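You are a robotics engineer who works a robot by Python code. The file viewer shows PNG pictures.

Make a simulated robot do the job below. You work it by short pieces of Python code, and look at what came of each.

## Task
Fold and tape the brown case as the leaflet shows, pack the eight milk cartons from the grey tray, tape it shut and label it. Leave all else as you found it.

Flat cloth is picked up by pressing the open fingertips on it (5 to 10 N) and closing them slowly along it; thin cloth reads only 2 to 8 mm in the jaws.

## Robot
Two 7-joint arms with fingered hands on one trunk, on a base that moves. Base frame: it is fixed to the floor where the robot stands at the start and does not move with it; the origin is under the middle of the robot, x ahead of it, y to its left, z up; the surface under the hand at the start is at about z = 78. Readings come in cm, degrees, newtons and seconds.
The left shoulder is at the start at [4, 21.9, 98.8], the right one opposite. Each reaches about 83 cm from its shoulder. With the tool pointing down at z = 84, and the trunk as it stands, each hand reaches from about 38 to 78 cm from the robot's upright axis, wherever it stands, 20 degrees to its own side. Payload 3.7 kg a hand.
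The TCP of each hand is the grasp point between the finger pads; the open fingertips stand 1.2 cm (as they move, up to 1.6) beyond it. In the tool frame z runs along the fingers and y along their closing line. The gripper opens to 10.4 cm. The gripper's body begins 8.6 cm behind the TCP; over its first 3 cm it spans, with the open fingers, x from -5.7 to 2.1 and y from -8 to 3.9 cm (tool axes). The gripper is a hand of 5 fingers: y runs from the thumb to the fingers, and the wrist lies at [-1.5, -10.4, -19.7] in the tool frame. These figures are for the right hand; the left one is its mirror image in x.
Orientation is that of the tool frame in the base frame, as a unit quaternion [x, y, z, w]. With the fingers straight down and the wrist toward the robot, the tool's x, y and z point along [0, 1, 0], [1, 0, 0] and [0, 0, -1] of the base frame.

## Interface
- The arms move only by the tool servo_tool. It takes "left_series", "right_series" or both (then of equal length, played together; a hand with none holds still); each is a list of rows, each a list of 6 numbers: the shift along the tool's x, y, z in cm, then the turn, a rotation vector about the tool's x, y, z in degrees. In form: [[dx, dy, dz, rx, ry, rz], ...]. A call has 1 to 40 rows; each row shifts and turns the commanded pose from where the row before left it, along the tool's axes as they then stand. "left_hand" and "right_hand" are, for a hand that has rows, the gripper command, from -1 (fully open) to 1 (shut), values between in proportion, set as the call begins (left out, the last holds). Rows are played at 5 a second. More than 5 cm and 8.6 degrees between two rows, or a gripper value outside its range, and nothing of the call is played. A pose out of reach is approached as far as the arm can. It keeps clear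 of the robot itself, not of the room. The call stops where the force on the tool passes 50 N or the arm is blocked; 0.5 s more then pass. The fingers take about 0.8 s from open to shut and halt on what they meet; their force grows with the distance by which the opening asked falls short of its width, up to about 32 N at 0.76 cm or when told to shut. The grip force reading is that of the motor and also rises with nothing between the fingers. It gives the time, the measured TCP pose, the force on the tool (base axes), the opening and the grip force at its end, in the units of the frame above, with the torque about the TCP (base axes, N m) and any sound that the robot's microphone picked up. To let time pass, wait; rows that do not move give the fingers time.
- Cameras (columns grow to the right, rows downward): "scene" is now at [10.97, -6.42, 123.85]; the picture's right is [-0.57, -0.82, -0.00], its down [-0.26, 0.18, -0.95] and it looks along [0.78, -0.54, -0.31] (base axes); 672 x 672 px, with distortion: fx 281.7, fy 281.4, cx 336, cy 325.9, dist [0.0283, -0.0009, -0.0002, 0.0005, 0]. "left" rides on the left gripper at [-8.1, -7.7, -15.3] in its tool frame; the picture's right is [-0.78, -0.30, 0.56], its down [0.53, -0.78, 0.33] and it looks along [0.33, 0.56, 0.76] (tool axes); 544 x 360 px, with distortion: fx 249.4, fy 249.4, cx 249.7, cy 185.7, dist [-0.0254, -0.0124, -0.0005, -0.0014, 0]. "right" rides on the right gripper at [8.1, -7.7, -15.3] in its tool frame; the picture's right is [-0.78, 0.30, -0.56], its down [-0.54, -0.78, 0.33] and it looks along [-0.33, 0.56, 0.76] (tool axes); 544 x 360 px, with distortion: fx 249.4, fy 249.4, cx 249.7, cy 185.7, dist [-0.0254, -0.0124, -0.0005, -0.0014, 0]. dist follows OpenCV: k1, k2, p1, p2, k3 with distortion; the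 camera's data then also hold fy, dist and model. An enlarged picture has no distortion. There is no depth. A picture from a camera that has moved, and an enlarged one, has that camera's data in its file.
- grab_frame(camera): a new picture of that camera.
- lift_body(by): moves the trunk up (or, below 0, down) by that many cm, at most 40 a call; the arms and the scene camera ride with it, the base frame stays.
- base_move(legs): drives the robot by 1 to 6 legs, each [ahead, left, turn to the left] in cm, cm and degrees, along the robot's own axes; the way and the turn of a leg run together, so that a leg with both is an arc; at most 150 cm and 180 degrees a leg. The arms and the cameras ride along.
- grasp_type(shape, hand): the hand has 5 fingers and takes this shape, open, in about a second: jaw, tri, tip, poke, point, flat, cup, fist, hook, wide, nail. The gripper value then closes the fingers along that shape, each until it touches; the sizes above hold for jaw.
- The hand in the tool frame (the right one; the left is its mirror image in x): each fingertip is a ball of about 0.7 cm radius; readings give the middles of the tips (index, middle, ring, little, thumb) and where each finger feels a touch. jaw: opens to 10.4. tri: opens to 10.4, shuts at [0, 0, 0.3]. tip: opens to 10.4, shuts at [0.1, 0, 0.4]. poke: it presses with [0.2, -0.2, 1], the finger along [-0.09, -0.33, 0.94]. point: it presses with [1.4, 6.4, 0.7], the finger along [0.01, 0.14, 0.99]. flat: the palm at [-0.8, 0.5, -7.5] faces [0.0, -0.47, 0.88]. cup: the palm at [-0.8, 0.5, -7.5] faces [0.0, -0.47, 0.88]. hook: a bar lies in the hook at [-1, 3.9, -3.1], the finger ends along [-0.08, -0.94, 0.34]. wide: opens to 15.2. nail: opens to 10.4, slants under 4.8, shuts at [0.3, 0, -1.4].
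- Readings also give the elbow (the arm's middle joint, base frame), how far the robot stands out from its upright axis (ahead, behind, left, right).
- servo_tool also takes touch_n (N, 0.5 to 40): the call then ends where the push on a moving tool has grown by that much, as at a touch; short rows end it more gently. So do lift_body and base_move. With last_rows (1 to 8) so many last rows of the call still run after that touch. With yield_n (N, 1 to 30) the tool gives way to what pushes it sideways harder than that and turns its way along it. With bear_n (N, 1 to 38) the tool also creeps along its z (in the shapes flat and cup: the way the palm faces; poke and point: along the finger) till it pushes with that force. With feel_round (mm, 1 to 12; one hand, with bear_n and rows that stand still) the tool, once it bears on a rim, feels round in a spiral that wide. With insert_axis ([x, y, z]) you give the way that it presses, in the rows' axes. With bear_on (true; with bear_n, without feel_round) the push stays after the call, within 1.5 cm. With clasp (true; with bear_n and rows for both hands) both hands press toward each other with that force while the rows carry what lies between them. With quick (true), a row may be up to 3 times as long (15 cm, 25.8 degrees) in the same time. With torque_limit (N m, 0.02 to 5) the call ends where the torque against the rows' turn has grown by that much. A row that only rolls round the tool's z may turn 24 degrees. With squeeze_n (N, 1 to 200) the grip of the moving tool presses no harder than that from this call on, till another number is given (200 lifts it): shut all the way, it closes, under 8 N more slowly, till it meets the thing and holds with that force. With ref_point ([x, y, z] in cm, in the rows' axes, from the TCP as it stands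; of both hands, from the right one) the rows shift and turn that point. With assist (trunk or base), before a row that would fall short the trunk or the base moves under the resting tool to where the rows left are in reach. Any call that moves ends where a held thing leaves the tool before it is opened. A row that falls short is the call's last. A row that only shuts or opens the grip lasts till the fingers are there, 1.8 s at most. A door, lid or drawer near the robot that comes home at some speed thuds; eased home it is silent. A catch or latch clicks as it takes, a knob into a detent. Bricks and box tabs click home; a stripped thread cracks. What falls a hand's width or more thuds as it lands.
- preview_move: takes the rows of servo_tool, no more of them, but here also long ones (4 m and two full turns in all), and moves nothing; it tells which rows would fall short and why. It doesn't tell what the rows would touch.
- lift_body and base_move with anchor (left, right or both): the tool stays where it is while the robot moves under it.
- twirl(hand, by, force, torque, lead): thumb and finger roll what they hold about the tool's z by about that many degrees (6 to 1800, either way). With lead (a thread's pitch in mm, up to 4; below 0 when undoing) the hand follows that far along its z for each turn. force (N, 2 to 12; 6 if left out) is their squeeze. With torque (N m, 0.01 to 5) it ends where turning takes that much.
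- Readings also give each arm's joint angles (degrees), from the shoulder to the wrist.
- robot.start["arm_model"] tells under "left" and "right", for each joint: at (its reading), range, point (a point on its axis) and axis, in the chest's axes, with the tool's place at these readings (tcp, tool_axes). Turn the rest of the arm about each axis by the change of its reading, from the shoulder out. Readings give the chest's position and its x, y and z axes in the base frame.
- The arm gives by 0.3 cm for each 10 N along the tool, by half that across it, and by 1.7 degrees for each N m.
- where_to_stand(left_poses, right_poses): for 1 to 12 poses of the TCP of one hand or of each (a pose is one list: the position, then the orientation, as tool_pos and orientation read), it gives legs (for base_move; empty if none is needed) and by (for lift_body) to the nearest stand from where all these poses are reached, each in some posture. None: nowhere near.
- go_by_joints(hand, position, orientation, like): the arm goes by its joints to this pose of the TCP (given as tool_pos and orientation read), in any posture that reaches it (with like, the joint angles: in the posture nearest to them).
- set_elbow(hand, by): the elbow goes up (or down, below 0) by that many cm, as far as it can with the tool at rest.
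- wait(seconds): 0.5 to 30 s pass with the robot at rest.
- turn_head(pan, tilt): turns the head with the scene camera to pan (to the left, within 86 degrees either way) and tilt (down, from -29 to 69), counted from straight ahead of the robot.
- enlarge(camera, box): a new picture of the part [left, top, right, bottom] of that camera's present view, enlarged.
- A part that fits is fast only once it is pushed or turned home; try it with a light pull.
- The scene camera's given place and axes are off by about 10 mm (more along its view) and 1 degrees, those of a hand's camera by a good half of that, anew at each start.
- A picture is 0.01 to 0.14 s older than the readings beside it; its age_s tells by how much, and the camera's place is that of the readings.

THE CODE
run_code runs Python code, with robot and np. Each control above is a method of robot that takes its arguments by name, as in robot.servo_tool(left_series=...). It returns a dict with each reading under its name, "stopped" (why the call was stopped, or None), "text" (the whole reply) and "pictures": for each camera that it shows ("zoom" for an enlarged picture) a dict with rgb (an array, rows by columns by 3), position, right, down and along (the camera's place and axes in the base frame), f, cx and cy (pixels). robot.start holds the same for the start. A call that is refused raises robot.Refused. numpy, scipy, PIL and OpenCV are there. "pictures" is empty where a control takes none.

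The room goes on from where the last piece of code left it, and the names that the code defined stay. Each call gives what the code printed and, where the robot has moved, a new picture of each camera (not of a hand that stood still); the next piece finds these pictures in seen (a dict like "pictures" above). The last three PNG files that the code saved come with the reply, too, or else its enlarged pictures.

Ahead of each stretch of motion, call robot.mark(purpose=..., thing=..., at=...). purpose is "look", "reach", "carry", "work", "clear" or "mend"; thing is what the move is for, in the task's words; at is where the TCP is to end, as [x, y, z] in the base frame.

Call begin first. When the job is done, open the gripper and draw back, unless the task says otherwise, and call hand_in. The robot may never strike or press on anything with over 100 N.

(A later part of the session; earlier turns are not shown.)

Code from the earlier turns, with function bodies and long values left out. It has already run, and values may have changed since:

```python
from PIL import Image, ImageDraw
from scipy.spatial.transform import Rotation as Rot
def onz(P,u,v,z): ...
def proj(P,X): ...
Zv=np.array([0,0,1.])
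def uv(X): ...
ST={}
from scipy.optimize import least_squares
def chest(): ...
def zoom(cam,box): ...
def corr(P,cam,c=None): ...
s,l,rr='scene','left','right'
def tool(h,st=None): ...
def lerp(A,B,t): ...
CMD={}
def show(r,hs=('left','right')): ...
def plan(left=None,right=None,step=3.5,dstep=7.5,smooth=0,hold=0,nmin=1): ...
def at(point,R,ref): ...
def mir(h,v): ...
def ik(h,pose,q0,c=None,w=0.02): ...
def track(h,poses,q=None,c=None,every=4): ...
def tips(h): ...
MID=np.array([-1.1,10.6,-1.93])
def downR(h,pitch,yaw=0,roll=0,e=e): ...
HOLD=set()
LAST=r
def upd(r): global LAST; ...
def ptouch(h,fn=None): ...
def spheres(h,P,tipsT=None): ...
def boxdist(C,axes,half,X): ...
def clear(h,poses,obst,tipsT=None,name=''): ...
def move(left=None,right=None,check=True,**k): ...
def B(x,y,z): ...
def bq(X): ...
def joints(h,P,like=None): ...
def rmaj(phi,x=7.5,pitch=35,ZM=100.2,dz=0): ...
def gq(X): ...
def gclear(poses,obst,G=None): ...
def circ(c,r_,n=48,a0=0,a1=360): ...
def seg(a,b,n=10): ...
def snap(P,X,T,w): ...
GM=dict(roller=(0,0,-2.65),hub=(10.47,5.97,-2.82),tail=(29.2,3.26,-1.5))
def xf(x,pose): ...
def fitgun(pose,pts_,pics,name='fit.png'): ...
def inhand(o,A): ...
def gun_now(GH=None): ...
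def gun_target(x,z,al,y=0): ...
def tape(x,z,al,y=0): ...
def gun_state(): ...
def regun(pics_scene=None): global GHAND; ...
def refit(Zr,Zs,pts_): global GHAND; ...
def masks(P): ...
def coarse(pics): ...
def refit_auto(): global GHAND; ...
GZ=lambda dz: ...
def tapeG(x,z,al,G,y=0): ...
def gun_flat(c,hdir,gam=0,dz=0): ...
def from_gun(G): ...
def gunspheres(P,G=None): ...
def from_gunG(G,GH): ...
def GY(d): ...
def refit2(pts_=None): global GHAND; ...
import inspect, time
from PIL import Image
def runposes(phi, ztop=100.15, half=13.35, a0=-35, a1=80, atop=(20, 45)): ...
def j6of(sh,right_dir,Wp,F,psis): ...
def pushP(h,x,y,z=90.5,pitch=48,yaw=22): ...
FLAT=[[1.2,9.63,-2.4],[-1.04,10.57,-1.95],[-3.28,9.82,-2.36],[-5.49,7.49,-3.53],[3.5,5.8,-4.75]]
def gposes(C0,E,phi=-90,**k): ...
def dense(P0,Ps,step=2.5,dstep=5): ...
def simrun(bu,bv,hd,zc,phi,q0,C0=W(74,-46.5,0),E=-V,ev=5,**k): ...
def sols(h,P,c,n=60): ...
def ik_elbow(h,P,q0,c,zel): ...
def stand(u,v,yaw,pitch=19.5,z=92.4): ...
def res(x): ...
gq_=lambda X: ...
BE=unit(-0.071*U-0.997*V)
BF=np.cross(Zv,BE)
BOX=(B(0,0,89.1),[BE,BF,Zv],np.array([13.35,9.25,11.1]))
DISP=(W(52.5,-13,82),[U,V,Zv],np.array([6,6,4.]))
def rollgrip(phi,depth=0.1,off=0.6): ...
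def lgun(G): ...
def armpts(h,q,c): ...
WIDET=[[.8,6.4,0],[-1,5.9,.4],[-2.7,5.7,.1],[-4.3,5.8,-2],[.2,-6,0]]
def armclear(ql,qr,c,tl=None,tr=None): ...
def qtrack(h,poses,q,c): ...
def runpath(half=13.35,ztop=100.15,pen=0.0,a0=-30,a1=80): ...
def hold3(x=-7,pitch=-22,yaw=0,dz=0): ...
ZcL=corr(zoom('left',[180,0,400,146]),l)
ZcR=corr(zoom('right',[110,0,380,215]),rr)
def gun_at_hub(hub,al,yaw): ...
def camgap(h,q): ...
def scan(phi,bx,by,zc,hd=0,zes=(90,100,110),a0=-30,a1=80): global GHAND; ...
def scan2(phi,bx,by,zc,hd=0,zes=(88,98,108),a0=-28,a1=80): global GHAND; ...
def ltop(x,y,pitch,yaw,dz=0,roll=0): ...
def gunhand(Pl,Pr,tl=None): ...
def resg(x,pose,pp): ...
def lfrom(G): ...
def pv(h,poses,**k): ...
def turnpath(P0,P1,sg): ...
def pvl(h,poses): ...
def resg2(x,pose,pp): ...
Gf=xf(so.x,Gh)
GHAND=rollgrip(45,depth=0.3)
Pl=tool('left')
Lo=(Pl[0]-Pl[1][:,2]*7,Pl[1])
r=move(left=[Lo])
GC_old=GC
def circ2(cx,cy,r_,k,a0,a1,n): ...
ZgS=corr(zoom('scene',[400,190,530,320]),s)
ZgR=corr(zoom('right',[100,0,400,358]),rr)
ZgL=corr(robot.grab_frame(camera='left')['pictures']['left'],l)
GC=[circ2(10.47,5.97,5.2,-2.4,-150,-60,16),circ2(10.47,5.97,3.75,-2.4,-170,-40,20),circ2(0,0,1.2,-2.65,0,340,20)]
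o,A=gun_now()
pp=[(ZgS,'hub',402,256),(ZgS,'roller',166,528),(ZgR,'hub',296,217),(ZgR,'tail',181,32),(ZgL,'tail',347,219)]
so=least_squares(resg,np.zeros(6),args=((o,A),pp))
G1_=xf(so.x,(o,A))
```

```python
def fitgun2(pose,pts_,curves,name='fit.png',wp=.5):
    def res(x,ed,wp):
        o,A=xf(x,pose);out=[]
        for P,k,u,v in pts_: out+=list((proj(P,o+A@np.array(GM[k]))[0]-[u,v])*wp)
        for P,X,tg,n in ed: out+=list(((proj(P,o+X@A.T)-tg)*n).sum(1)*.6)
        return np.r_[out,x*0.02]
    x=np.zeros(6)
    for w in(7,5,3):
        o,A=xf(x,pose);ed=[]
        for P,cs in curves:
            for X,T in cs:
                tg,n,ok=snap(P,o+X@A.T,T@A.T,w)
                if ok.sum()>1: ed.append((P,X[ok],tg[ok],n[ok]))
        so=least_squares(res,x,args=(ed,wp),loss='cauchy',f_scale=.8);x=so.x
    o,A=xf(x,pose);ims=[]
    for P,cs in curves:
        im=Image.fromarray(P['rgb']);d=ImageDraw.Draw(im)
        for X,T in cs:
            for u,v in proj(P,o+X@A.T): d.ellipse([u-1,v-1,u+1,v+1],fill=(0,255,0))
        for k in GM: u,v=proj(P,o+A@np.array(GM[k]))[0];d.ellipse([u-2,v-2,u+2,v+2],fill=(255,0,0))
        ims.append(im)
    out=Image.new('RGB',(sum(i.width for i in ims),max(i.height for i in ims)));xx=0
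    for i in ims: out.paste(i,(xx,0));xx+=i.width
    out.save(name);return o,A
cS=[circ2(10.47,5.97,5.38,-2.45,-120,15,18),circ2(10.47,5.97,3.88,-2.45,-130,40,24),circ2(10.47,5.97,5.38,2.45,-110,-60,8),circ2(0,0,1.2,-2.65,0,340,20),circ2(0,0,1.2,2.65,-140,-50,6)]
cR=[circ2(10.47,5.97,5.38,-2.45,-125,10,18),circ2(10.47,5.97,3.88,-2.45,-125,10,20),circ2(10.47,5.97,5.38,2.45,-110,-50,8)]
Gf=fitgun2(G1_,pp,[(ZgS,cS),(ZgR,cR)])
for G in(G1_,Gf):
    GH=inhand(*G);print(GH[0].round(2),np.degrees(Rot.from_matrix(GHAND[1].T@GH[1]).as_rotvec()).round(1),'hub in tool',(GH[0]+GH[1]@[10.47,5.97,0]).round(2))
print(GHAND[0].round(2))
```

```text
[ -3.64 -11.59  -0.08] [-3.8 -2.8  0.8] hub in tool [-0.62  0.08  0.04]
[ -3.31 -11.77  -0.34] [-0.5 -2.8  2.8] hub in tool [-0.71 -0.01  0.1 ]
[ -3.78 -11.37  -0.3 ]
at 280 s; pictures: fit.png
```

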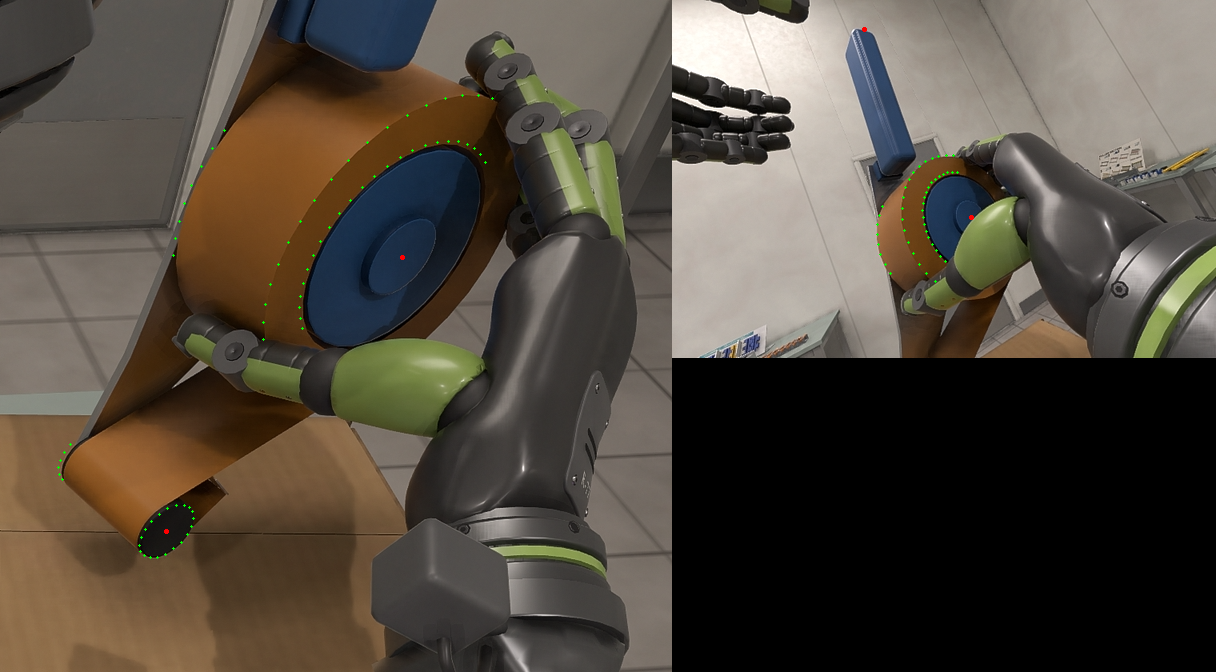

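```python
GHAND=inhand(*Gf);print(gun_state())
for u,v in((5,531),(130,533),(300,534),(398,535)): print('seam',bq(onz(ZgS,u,v,100.15)).round(2))
print('far edge',bq(onz(ZgS,5,416,100.15)).round(2),bq(onz(ZgS,345,421,100.15)).round(2))
Zbx=corr(zoom('scene',[340,255,510,400]),s)
RPs=runpath(a0=-28,a1=72)
Rs=[tape(10,104.5,-12,0),tape(16.5,102,-24),tape(16.3,97,-28),tape(15.6,94.2,-28)]
LA=ltop(-7,-5.8,35,30,dz=1.2)
Lm=lerp(tool('left'),LA,.5);Lm=(Lm[0]+Zv*3-BE*4,Lm[1])
ps=plan(left=[Lm,LA],right=[Rs[1],Rs[3]],smooth=1)
ps=plan(left=[lerp(tool('left'),Lm,.5),Lm,lerp(Lm,LA,.5),LA],right=Rs,smooth=1)
gclear(ps['right'],[BOX]);clear('right',ps['right'],[BOX],WIDET);clear('left',ps['left'],[BOX],FLAT);print([gunhand(a,b,FLAT) for a,b in zip(ps['left'],ps['right'])])
track('left',ps['left'],every=3);track('right',ps['right'],every=3)
```

```text
('roller', array([ -1.28,  -2.25, 104.52]), 'alpha -5.0', 'axis', array([-0.41,  0.91, -0.03]))
seam [ -4.75   0.76 100.15]
seam [  0.56   0.68 100.15]
seam [  7.81   0.68 100.15]
seam [ 11.98   0.66 100.15]
far edge [ -3.46   9.2  100.15] [ 12.34   8.98 100.15]
gun [[3.  3.  2.7 2.2 1.7 1.  0.5 0.8 1.4 1.6 1.5 1.4 1.2 1. ]]
 right [[6.  5.9 5.5 5.  4.6 4.4 4.3 4.4 4.4 4.5 4.4 4.4 4.2 4.1]]
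 left [[22.4 21.7 20.9 20.1 19.2 18.2 16.9 15.5 13.9 11.7  9.3  6.8  4.   1.1]]
[13.9, 17.7, 21.6, 24.5, 26.8, 28.5, 29.4, 29.1, 28.4, 27.2, 25.8, 24.3, 22.8, 21.5]
left 0 [ 94.  11. -74.  95.  28. -62. 142.] 0.0 elbow [ 52.   3. 122.]
left 3 [ 98.  20. -78. 101.  46. -57. 121.] 0.0 elbow [ 51.   8. 124.]
left 6 [101.  24. -82. 103.  62. -57.  98.] 0.0 elbow [ 50.  10. 125.]
left 9 [102.  22. -87. 103.  71. -61.  79.] 0.0 elbow [ 50.   9. 125.]
left 12 [102.  15. -94. 101.  73. -67.  67.] 0.0 elbow [ 51.   5. 125.]
left 13 [102.  12. -97. 100.  74. -68.  63.] 0.0 elbow [ 51.   4. 125.]
right 0 [ 20.  28. -15. 110. 125.  33. -49.] 0.0 elbow [ 28. -58.  93.]
right 3 [ 17.  27.  -6. 107. 121.  39. -45.] 0.0 elbow [ 27. -58.  92.]
right 6 [ 15.  26.  -1. 101. 120.  39. -38.] 0.0 elbow [ 26. -57.  92.]
right 9 [ 13.  24.   2.  96. 116.  36. -29.] 0.0 elbow [ 25. -57.  91.]
right 12 [ 12.  22.   2.  92. 108.  35. -20.] 0.0 elbow [ 24. -56.  91.]
right 13 [ 11.  22.   2.  91. 106.  35. -18.] 0.0 elbow [ 24. -55.  91.]
at 280 s; pictures: 461_zoom.png
```

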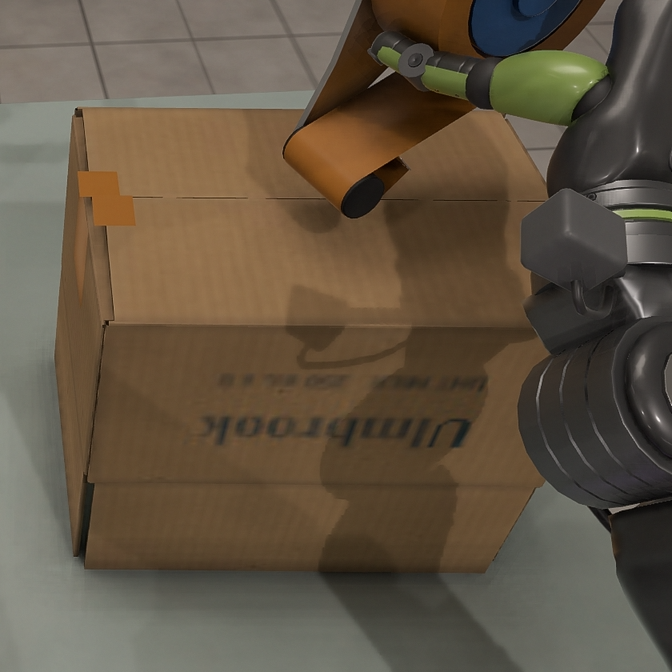

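```python
for nm,(u,v,z) in dict(nl=(112,322,100.15),nm=(500,326,100.15),fl=(83,109,100.15),fr=(505,113,100.15),sl=(120,197,100.15),sr=(545,201,100.15),bl=(85,568,78),br=(485,572,78),wl=(104,324,99.8),wfl=(74,112,99.8)).items(): print(nm,bq(onz(Zbx,u,v,z)).round(2))
ims=[]
for P in(ZcL,ZcR):
    im=Image.fromarray(P['rgb']);d=ImageDraw.Draw(im)
    for x in np.arange(-13,13.1,2):
        for y in(-9.25,0,9.25):
            u,v=proj(P,B(x,y,100.15))[0];d.ellipse([u-1.5,v-1.5,u+1.5,v+1.5],fill=(0,255,0))
    ims.append(im)
out=Image.new('RGB',(1088,360));out.paste(ims[0],(0,0));out.paste(ims[1],(544,0));out=out.resize((1632,540),Image.LANCZOS);out.save('a.png')
```

```text
nl [-12.53  -8.95 100.15]
nm [  6.64  -9.06 100.15]
fl [-12.93   9.17 100.15]
fr [ 12.64   9.04 100.15]
sl [-11.35   0.79 100.15]
sr [ 12.2    0.68 100.15]
bl [-12.34  -9.07  78.  ]
br [13.03 -9.18 78.  ]
wl [-12.88  -8.75  99.8 ]
wfl [-13.44   9.36  99.8 ]
at 280 s; pictures: a.png
```

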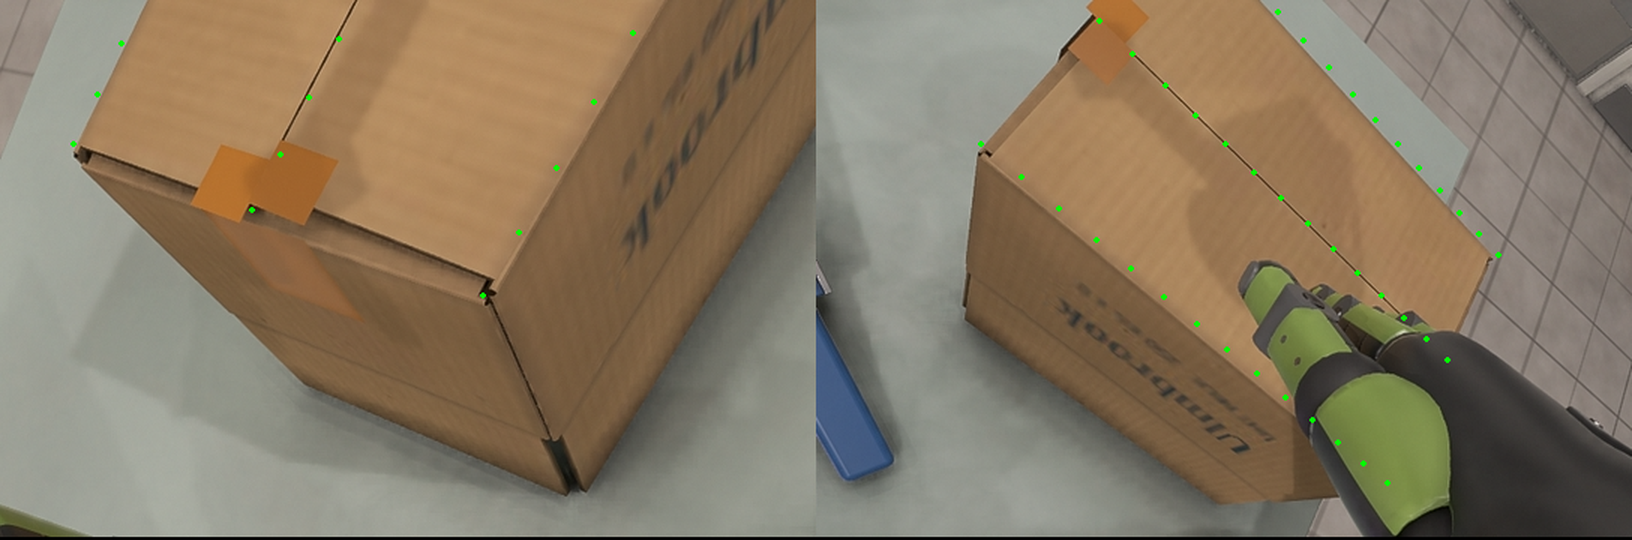

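```python
upd(robot.grasp_type(shape='flat',hand='left'))
Rs=[tape(10,105,-12,0.1),tape(17,102.5,-24,0.1),tape(16.5,97,-28,0.1),tape(15.2,94.2,-28,0.1)]
LA=ltop(-7,-5.8,35,30,dz=0.8)
Lm=lerp(tool('left'),LA,.5);Lm=(Lm[0]+Zv*3-BE*4,Lm[1])
robot.mark(purpose='carry',thing='tape gun to the right end wall; left hand onto the case',at=[float(x) for x in Rs[-1][0]])
r=move(left=[lerp(tool('left'),Lm,.5),Lm,lerp(Lm,LA,.5),LA],right=Rs,smooth=1,step=3.2,hold=2)
HOLD|={'left','right'};CMD['left']=LA;CMD['right']=Rs[-1]
def fb(h,key=None):
    F=np.array(LAST.get(h+'_mean force',LAST[h+'_wrist_force']) if key is None else LAST[h+key]);return np.array([F@BE,F@BF,F[2]]).round(2)
F0R=fb('right');F0L=fb('left');print(F0L,F0R,gun_state(),uv(ST['right_elbow']));ptouch('left',bq)
```

```text
stopped: None t 285.6
left uv [ 58.9  -31.53 101.  ] F [-0.2  -0.53 -0.1 ] T [ 0.   -0.01 -0.01] gap 0.02 grip 0.0 q [101.9, 12.7, -98.6, 100.8, 73.3, -66.2, 63.5]
right uv [ 71.59 -68.83 101.25] F [ 0.1   0.27 -0.1 ] T [ 0.    0.02 -0.01] gap 9.91 grip 32.2 q [11.0, 20.1, 2.1, 91.9, 104.5, 34.3, -18.1]
  | left_mean force: [-0.17, -0.01, -0.15]
  | right_mean force: [0.22, -0.11, -0.12]
  | right_touch: [[0.67, 5.39, -1.95], [-1.14, 5.42, 0.35], [-2.6, 5.13, -0.03], [-4.13, 4.34, -2.28], [0.2, -5.13, -2.53]]
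  | left joints allow a turn about the tool's z of: [130.0, -110.0]
  | right joints allow a turn about the tool's z of: [50.0, -210.0]
   left 16 rows; off target [ 0.17 -0.14 -0.01] 0.49
   right 16 rows; off target [-0.14  0.16 -0.05] 0.3
[ 0.09 -0.14 -0.15] [-0.01  0.25 -0.12] ('roller', array([15.08, -0.08, 94.11]), 'alpha -27.8', 'axis', array([-0.,  1., -0.])) [ 24.08 -54.47  90.83]
left tips [[-5.59, -7.84, 101.91], [-6.79, -5.66, 101.81], [-9.12, -5.25, 102.27], [-12.08, -5.82, 103.74], [-4.78, -12.2, 105.02]]
   touch []
at 286 s; pictures: scene, right, left
```

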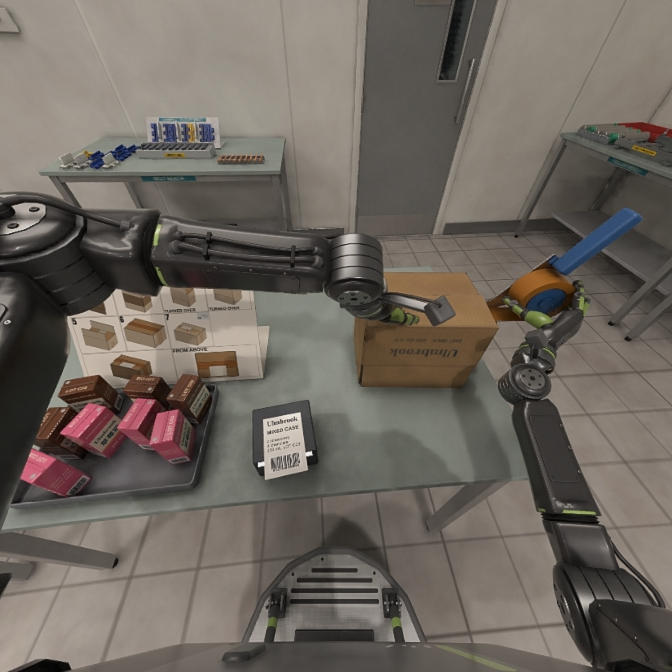

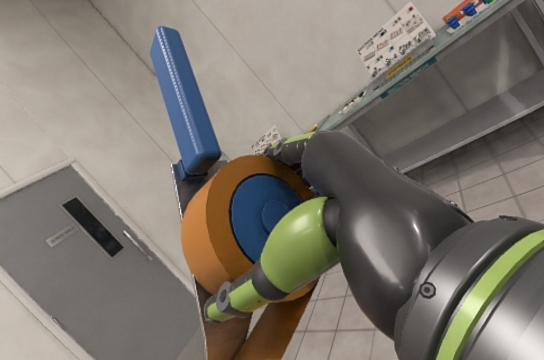

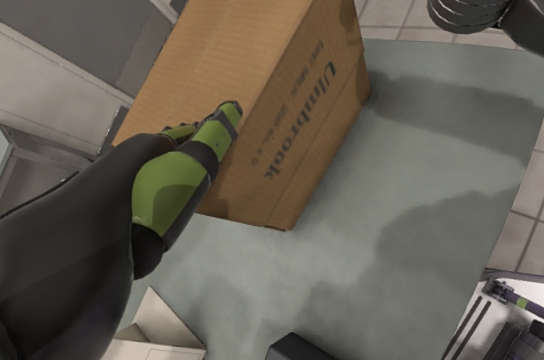

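```python
robot.mark(purpose='work',thing='tape gun: start the strip on the end wall; left hand holds the case',at=[float(x) for x in tape(14.2,94.2,-28,0.1)[0]])
r=move(left=[ltop(-7,-5.8,35,30,dz=-0.75)],step=0.5,hold=2,quiet=True);print(fb('left'));ptouch('left',bq)
```

```text
[-1.69 -1.1   4.97]
left tips [[-5.58, -7.77, 100.91], [-6.73, -5.36, 100.78], [-9.11, -5.18, 101.29], [-12.08, -5.79, 102.73], [-4.79, -12.19, 103.95]]
   touch [None, [-6.72, -5.39, 100.43], None, None, None]
at 287 s; pictures: scene, left
```

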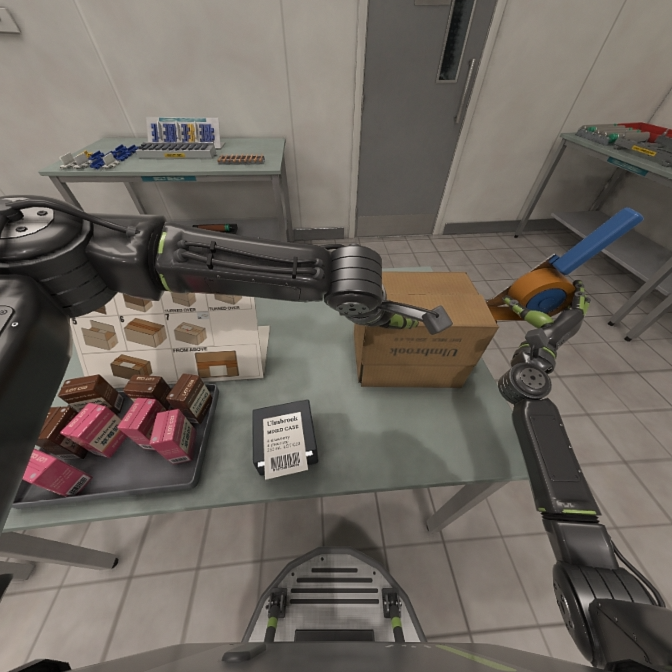

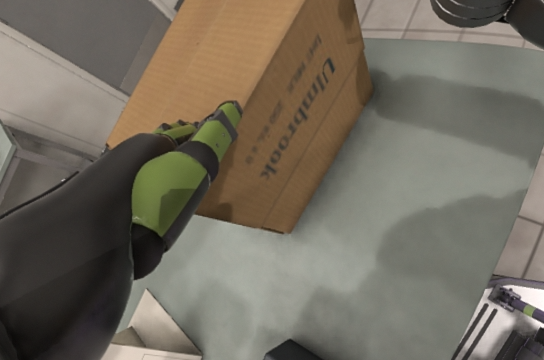

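```python
def rdg(tag=''):
    print(tag,'L',fb('left'),'R',fb('right'),'roller',gun_state()[1:3],'q',np.round(ST['right_joint angles']),'|',LAST.get('heard'),LAST['stopped'])
r=move(left=[ltop(-7,-5.8,35,30,dz=-1.4)],right=[tape(14.6,94.2,-28,0.1)],step=0.3,hold=2,quiet=True);rdg();ptouch('left',bq)
r=move(right=[tape(14.2,94.2,-28,0.1)],step=0.2,hold=2,quiet=True);rdg()
```

```text
L [-2.2  -0.68  9.95] R [0.68 0.27 0.06] roller (array([14.52, -0.03, 94.21]), 'alpha -27.7') q [ 11.  20.   2.  92. 105.  35. -19.] | None None
left tips [[-5.47, -7.79, 100.91], [-6.77, -5.4, 100.87], [-9.22, -5.31, 101.15], [-12.2, -5.96, 102.55], [-4.89, -12.34, 103.73]]
   touch [None, [-6.87, -5.52, 100.39], None, None, None]
 L [-2.16  0.47 10.7 ] R [ 5.02  0.02 -0.29] roller (array([14.43, -0.12, 94.15]), 'alpha -27.2') q [ 11.  19.   2.  92. 104.  35. -19.] | rip None
at 290 s; pictures: scene, right, left
```

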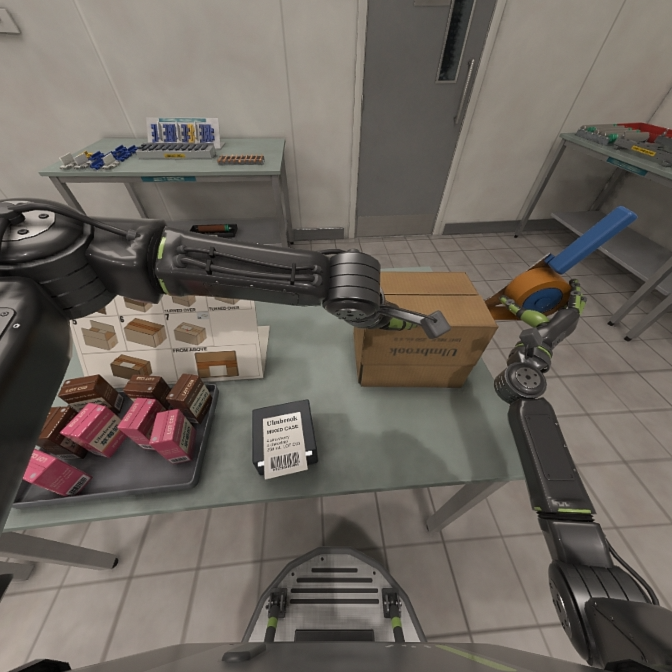

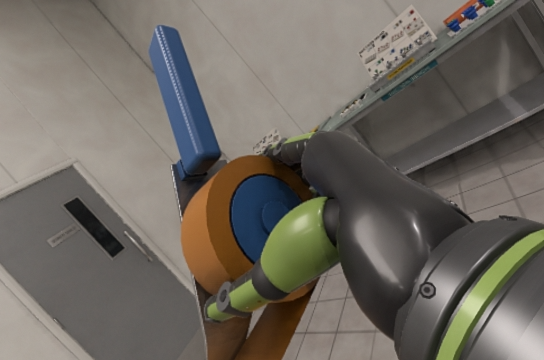

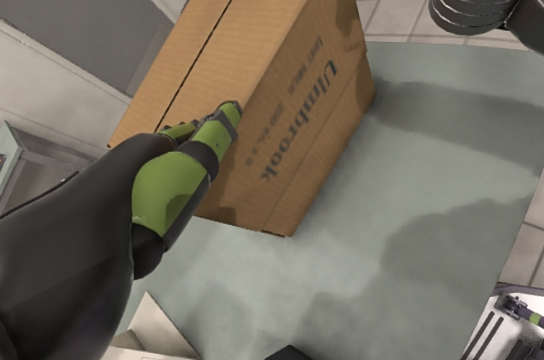

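```python
robot.mark(purpose='work',thing='tape gun: tape the bottom seam of the case',at=[float(x) for x in tape(9,101,22,0.1)[0]])
r=move(right=[tape(14.2,99.3,-26,0.1)],step=0.8,hold=2,quiet=True);rdg('wall top')
F=fb('right')
if 3.2<F[0]<8:
    r=move(right=[tape(14.12,99.9,-22,0.1),tape(13.88,100.4,-16,0.1),tape(13.62,100.7,-10,0.1)],step=0.8,dstep=3,hold=2,quiet=True);rdg('corner')
print(ST['right_touch'])
```

```text
wall top L [-2.   -0.01 11.26] R [ 4.21 -0.16 -0.24] roller (array([14.24, -0.06, 99.2 ]), 'alpha -25.3') q [ 14.  22.   2.  99. 117.  37. -34.] | rip None
corner L [-1.99  0.04 11.3 ] R [ 3.32 -0.05 -0.22] roller (array([ 13.69,  -0.11, 100.7 ]), 'alpha -9.5') q [ 15.  25.  -2. 101. 108.  36. -39.] | rip None
[[0.67, 5.4, -1.95], [-1.05, 5.34, 0.38], [-2.56, 5.13, -0.04], [-4.2, 4.47, -2.28], [0.1, -5.1, -2.41]]
at 294 s; pictures: scene, right
```

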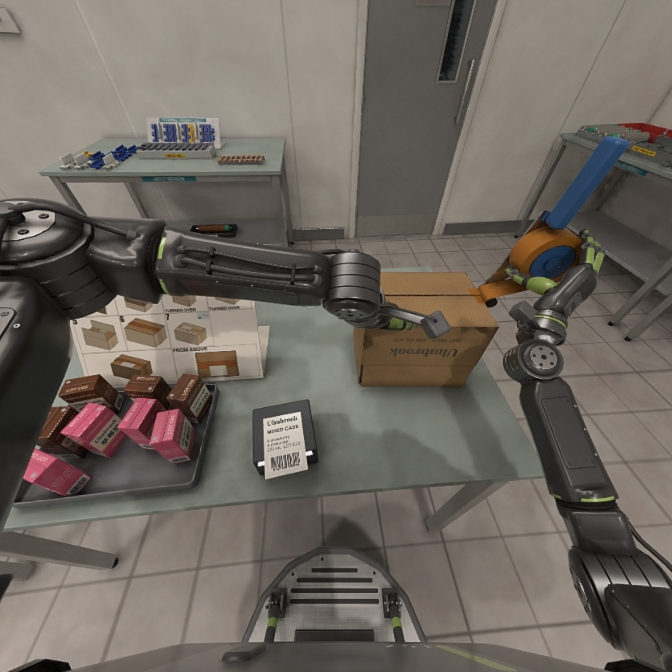

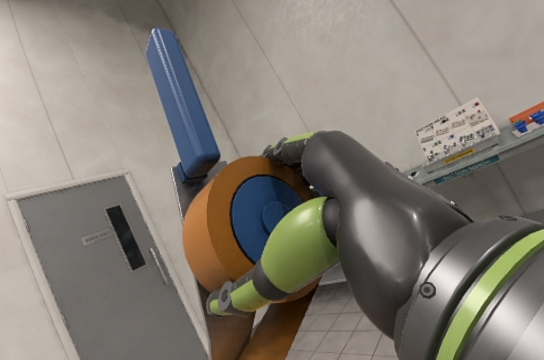

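```python
ZgS=corr(zoom('scene',[445,255,525,335]),s);ZgL=corr(zoom('left',[170,0,400,150]),l)
o,A=gun_now();print(proj(ZgS,o+A@np.array(GM['roller'])),proj(ZgS,np.array([B(13,0,100.15),B(13,-9,100.15),B(12.6,9,100.15),B(12.6,0,100.55)])))
```

```text
[[380.58 405.32]] [[306.8  351.82]
 [441.07 597.67]
 [183.22 150.82]
 [297.17 339.92]]
at 294 s; pictures: 479_zoom.png, 480_zoom.png
```

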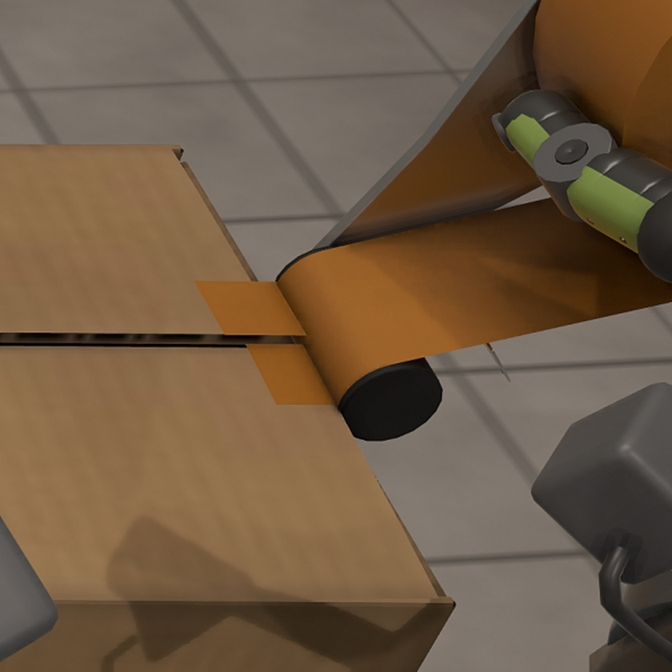

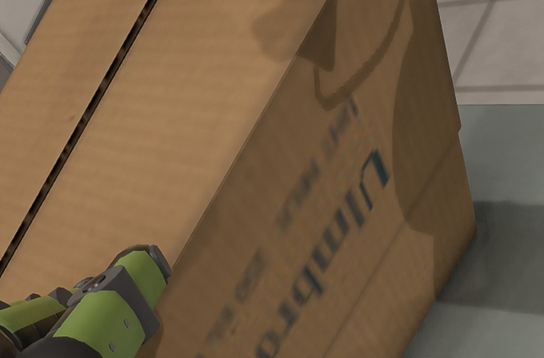

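```python
r=move(right=[tape(13.52,101.05,-4,0.1),tape(13.2,101.32,2,0.1),tape(12.7,101.35,8,0.1),tape(11.5,101.15,14,0.1)],step=0.8,dstep=3,hold=2,quiet=True);rdg('top')
print(ST['right_touch'])
```

```text
top L [-1.71  0.84 10.48] R [ 7.03 -0.93  6.12] roller (array([ 11.96,  -0.15, 101.71]), 'alpha 15.4') q [ 17.  28. -10. 103.  92.  33. -44.] | None None
[[0.81, 5.36, -2.1], [-1.01, 5.46, 0.47], [-2.57, 5.1, 0.01], [-4.14, 4.42, -2.24], [-0.09, -5.09, -2.33]]
at 296 s; pictures: scene, right, left
```

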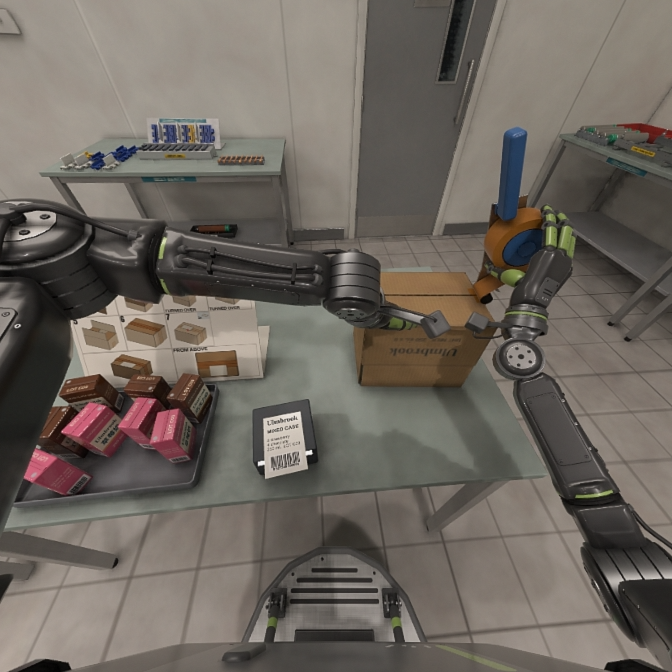

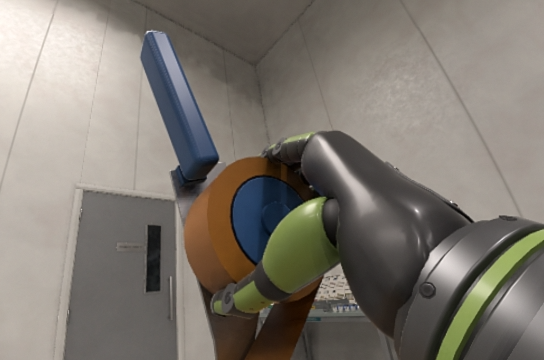

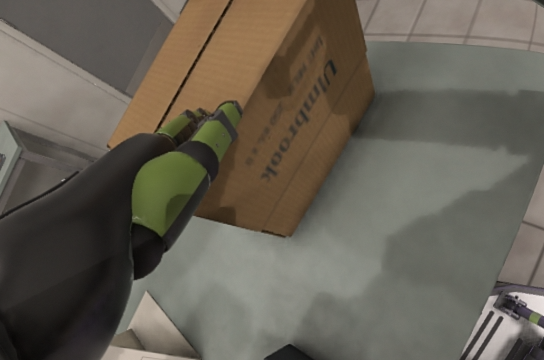

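```python
ZgS=corr(zoom('scene',[445,255,525,335]),s);ZgR=corr(zoom('right',[100,0,400,358]),rr)
o,A=gun_now();print(proj(ZgS,o+A@np.array(GM['roller'])),[(k,proj(ZgR,o+A@np.array(GM[k]))[0].round()) for k in GM])
```

```text
[[321.92 375.13]] [('roller', array([291., 441.])), ('hub', array([301., 216.])), ('tail', array([193.,  27.]))]
at 296 s; pictures: 484_zoom.png, 485_zoom.png
```

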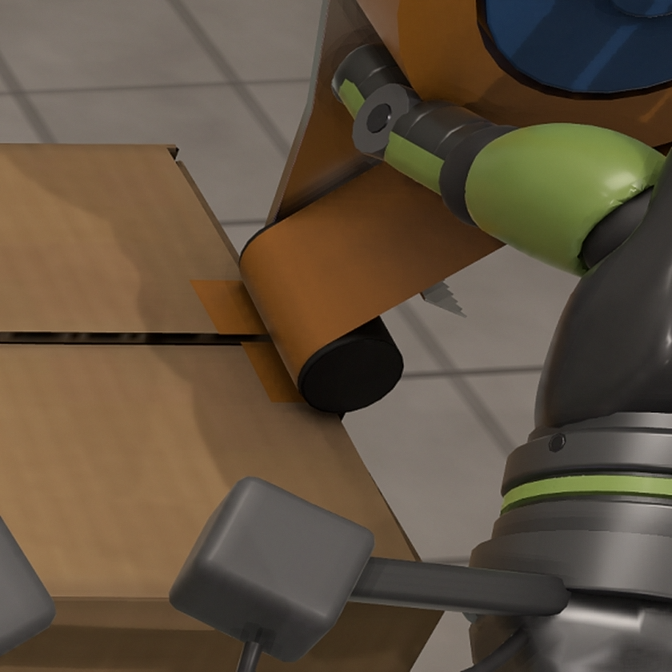

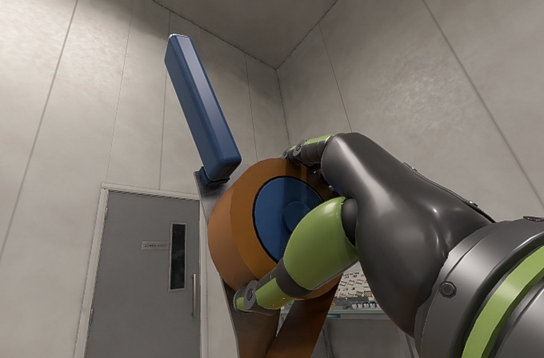

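```python
r=move(right=[tape(11.55,101.7,15,0.1),tape(11.0,101.7,17,0.1),tape(9.5,101.55,21,0.1)],step=0.6,dstep=3,hold=2,quiet=True);rdg('top')
print(ST['right_touch'])
ZgS=corr(zoom('scene',[435,255,515,335]),s)
o,A=gun_now();print(proj(ZgS,o+A@np.array(GM['roller'])))
```

```text
top L [-0.95  0.65 10.48] R [-0.43 -0.38  0.89] roller (array([  9.23,  -0.12, 101.64]), 'alpha 20.8') q [ 18.  27. -13. 104.  90.  32. -49.] | rip None
[[0.71, 5.36, -1.95], [-1.13, 5.32, 0.32], [-2.56, 5.09, 0.1], [-4.04, 4.41, -2.24], [0.27, -4.97, -2.34]]
[[300.71 377.02]]
at 299 s; pictures: scene, right, 488_zoom.png
```

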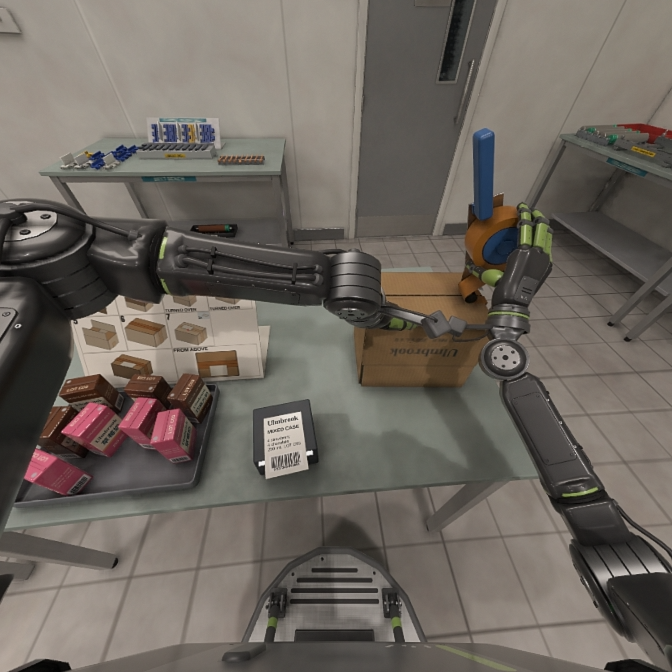

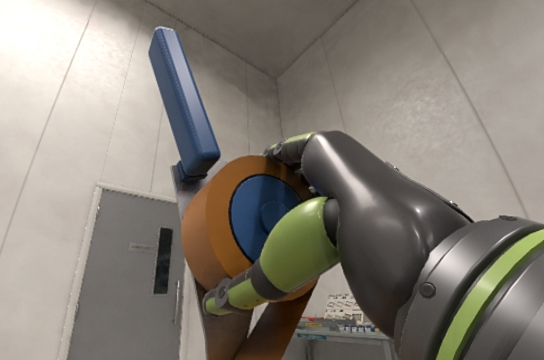

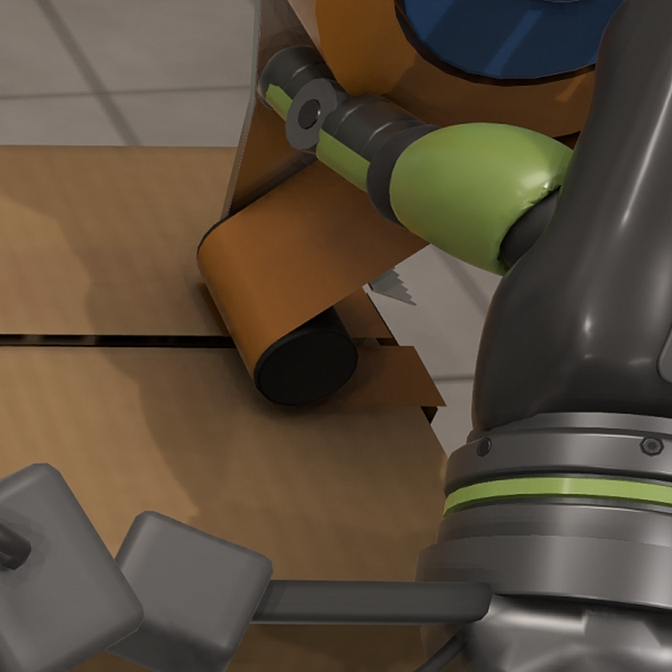

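```python
r=move(right=[tape(9.3,101.1,21,0.1)],step=0.25,hold=2,quiet=True);rdg('press')
LW=at(B(-8,-15,124),downR('left',25,yaw=-25,e=BE),mir('left',MID))
c=chest();ql,er=ik('left',LW,ST['left_joint angles'],c);print(ql.round(),er)
RR=[tape(x,101.1,al,0.1) for x,al in((9.3,21),(6,25),(3,28),(0,32),(-3,35),(-6,39),(-9,43),(-11,46))]
T=qtrack('right',RR,ST['right_joint angles'],c)
print([int(q[5]) for q,_ in T],[min(armclear(ql,q,c,FLAT,WIDET),gunhand(LW,Pr,FLAT)) for (q,_),Pr in zip(T,RR)])
Lup=[ltop(-7.5,-6.5,35,30,dz=3),at(B(-10,-10,113),downR('left',30,yaw=-28,e=BE),mir('left',MID)),LW]
ps=plan(left=Lup,smooth=1)['left'];TL_=qtrack('left',ps,ST['left_joint angles'],c);print([min(armclear(q,ST['right_joint angles'],c,FLAT,WIDET),gunhand(P,RR[0],FLAT)) for (q,_),P in zip(TL_,ps)],TL_[-1][0].round())
pv('left',Lup)
```

```text
press L [-0.4   0.94 10.07] R [ 0.73 -1.72  9.62] roller (array([  9.14,  -0.17, 101.58]), 'alpha 21.0') q [ 18.  27. -14. 104.  89.  33. -48.] | None None
[126.  14. -82. 110.  90. -82.  76.] 0.00361799169759744
[33, 33, 33, 33, 33, 32, 32, 32] [14.7, 13.9, 12.9, 10.8, 9.6, 9.4, 9.6, 9.9]
[4.3, 3.8, 4.6, 6.3, 7.6, 9.6, 11.6, 14.0] [126.  14. -82. 110.  90. -82.  76.]
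8 every row is in reach
at 300 s; pictures: scene
```

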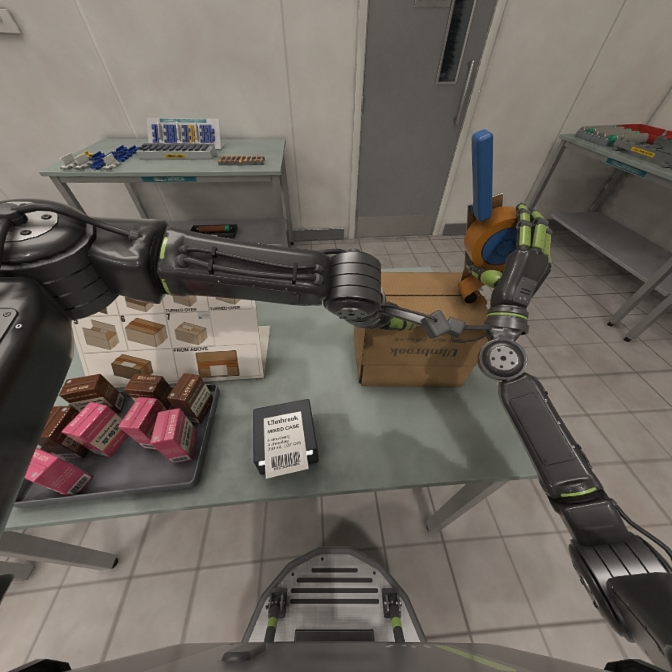

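```python
LW=at(B(-7,-14,120.5),downR('left',28,yaw=-25,e=BE),mir('left',MID))
ql,er=ik('left',LW,ST['left_joint angles'],c);print([min(armclear(ql,q,c,FLAT,WIDET),gunhand(LW,Pr,FLAT)) for (q,_),Pr in zip(T,RR)])
Lup=[ltop(-7.5,-6.5,35,30,dz=3),at(B(-9.5,-10,112),downR('left',31,yaw=-28,e=BE),mir('left',MID)),LW]
robot.mark(purpose='clear',thing='case: left hand out of the tape gun\'s way',at=[float(x) for x in LW[0]])
Rq=tape(9.3,101.35,21,0.1)
r=move(left=Lup,right=[Rq,Rq,Rq],smooth=1,hold=2,quiet=True);HOLD.discard('left');CMD.pop('left',None);rdg('left off')
F=fb('right');zt=101.35+(F[2]-5.5)/19;print(zt)
robot.mark(purpose='work',thing='tape gun: tape the bottom seam of the case',at=[float(x) for x in tape(-10,zt,44,0.1)[0]])
r=move(right=[tape(8.5,zt,22,0.1),tape(3,zt,28,0.1)],step=1.0,hold=2,quiet=True);rdg('x=3')
print(ST['right_touch'])
```

```text
[11.1, 10.8, 10.2, 7.6, 6.3, 5.7, 6.1, 6.7]
left off L [0.32 0.03 0.27] R [-0.57 -0.6   5.86] roller (array([  9.12,   0.02, 101.51]), 'alpha 20.6') q [ 18.  27. -14. 104.  91.  33. -49.] | None None
101.36894736842105
x=3 L [-0.22 -0.03  0.01] R [ 0.78 -0.34  4.85] roller (array([  3.11,   0.12, 101.7 ]), 'alpha 28.4') q [ 20.  21. -20. 105.  87.  33. -60.] | rip, rip None
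[[0.78, 5.35, -1.9], [-1.08, 5.37, 0.38], [-2.51, 5.19, 0.12], [-4.02, 4.44, -2.16], [-0.1, -5.11, -2.31]]
at 305 s; pictures: scene, right, left
```

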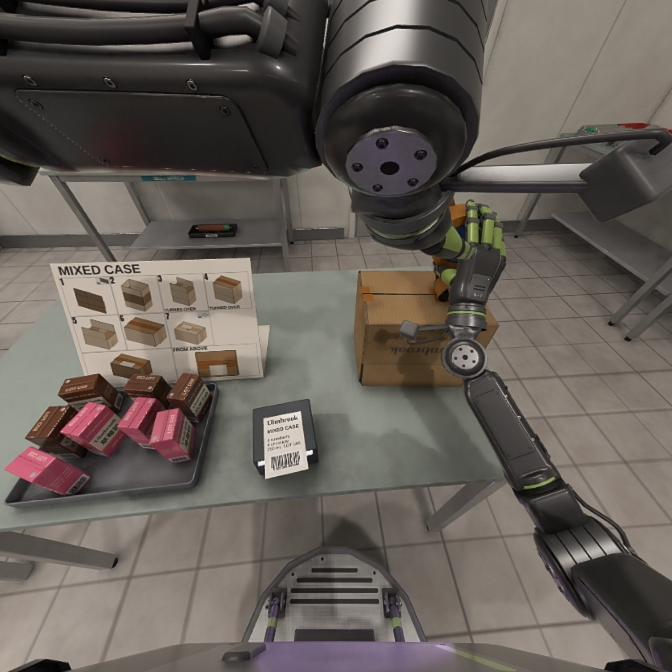

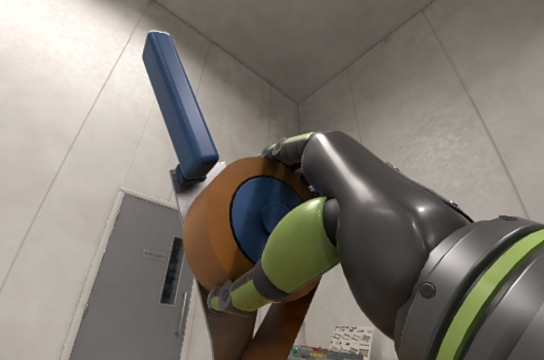

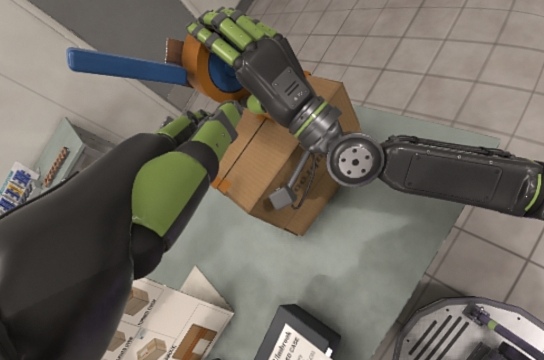

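```python
zt-=0.04
r=move(right=[tape(-10.0,zt,43,0.1)],step=1.3,hold=2,quiet=True);rdg('x=-10')
print(ST['right_touch'])
ZgS=corr(zoom('scene',[335,245,505,365]),s)
c=chest();qr=ST['right_joint angles']
for nm,P in (('B',ltop(4,-4.5,50,15)),('B5',ltop(5,-5.5,50,20)),('B3',ltop(2,-5.5,55,20)),('B6',ltop(4,-6,58,12))):
    ql,er=ik('left',P,ST['left_joint angles'],c)
    RE=[tape(-10,zt,43),tape(-13.2,zt,50),tape(-14.1,100.6,60),tape(-14.3,99,72),tape(-14.3,94.2,72),tape(-14.3,94.2,50),tape(-14.3,94.2,30)]
    T=qtrack('right',RE,qr,c)
    print(nm,ql.round(),round(er,1),[min(armclear(ql,q,c,FLAT,WIDET),gunhand(P,Pr,FLAT)) for (q,_),Pr in zip(T,RE)])
print([q.round() for q,_ in T]);clear('right',RE,[BOX,DISP],WIDET);gclear(RE,[BOX])
```

```text
x=-10 L [-0.27 -0.05  0.38] R [ 0.37 -0.17  3.05] roller (array([-10.17,  -0.11, 101.22]), 'alpha 43.8') q [ 28.   9. -37.  98.  82.  36. -80.] | rip, rip None
[[0.75, 5.29, -1.79], [-1.15, 5.46, 0.36], [-2.57, 5.14, 0.14], [-4.12, 4.42, -2.18], [0.04, -5.12, -2.34]]
B [100. -23. -92.  48.  88. -83.  56.] 0.1 [5.7, 9.5, 11.4, 12.7, 14.8, 10.6, 6.1]
B5 [100. -22. -93.  50.  90. -82.  53.] 0.0 [6.1, 10.0, 11.6, 13.7, 15.5, 11.3, 6.8]
B3 [101. -19. -92.  50.  93. -86.  49.] 0.0 [3.9, 7.6, 9.7, 11.1, 13.2, 8.6, 4.2]
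B6 [100. -23. -90.  46.  94. -88.  57.] 1.7 [4.6, 8.5, 10.6, 12.2, 13.5, 10.1, 5.4]
[array([ 27.,   9., -37.,  98.,  82.,  37., -79.]), array([ 29.,   6., -41.,  95.,  80.,  35., -85.]), array([ 30.,   5., -43.,  93.,  79.,  31., -91.]), array([ 30.,   6., -45.,  90.,  78.,  27., -97.]), array([ 31.,   9., -52.,  84.,  70.,  35., -86.]), array([ 29.,   8., -49.,  84.,  71.,  46., -71.]), array([ 27.,   6., -45.,  85.,  74.,  55., -58.])]
 right [[ 3.8  3.8  3.6  3.2  2.6  0.9 -0.1]
 [15.2 13.2 11.9  8.   3.2  6.8  7.3]]
gun [[-0.1 -0.1 -0.4 -0.3 -0.3 -0.3 -0.3]]
at 308 s; pictures: scene, right, 501_zoom.png
```

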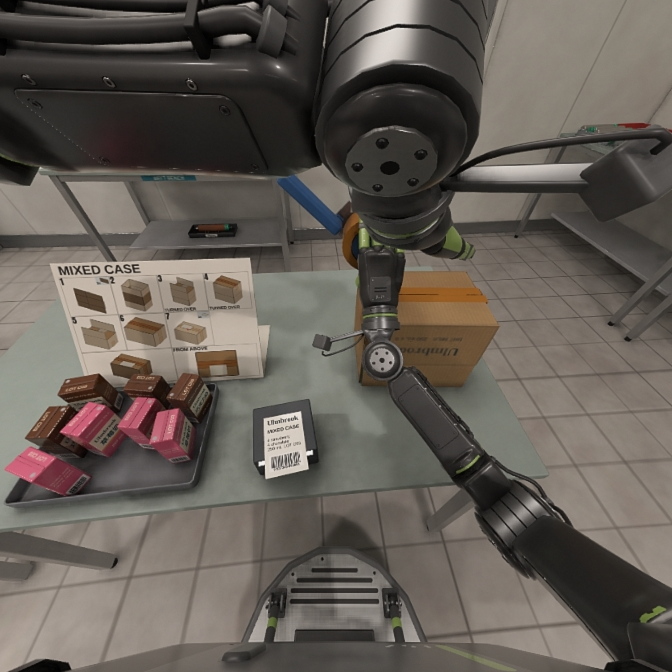

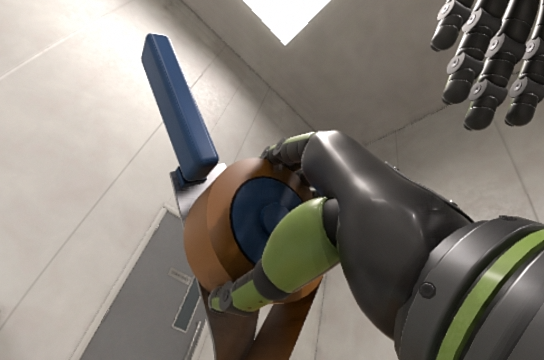

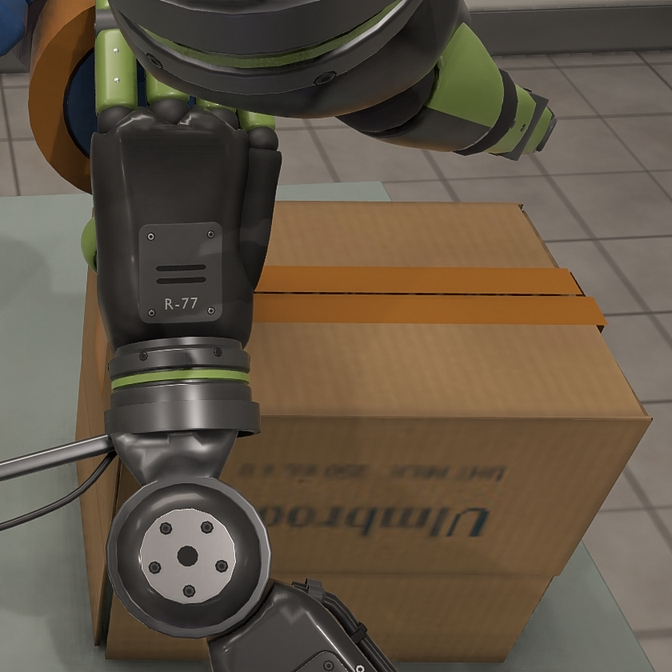

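```python
qr=ST['right_joint angles']
LB=lambda dz:ltop(3.5,-5.5,46,26,dz=dz)
Lw_=[at(B(3,-11,118),downR('left',36,yaw=-26,e=BE),mir('left',MID)),LB(9),LB(0.4)]
ps=plan(left=Lw_,smooth=1)['left'];TL_=qtrack('left',ps,ST['left_joint angles'],c);print([min(armclear(q,qr,c,FLAT,WIDET),gunhand(P,tool('right'),FLAT)) for (q,_),P in zip(TL_,ps)],TL_[-1][0].round())
pv('left',Lw_+[LB(-1.4)])
for al in(72,60,50,40,35):
    X,rad=spheres('right',tape(-14.2,94.2,al),WIDET);dd=boxdist(*BOX,X)-rad;print(al,dd.argmin(),dd.min().round(1),bq(X[dd.argmin()]).round(1),rad[dd.argmin()])
```

```text
[5.4, 5.7, 4.1, 4.2, 4.3, 3.8, 4.4, 4.5] [101. -14. -94.  64.  88. -77.  53.]
9 every row is in reach
72 16 2.5 [-18.8 -12.9  99.5] 4.0
60 16 1.6 [-17.5 -12.9 100.4] 4.0
50 16 0.8 [-16.4 -12.9 100.9] 4.0
40 16 0.2 [-15.2 -12.9 101.1] 4.0
35 16 0.0 [-14.6 -12.9 101.2] 4.0
at 308 s; pictures: scene
```

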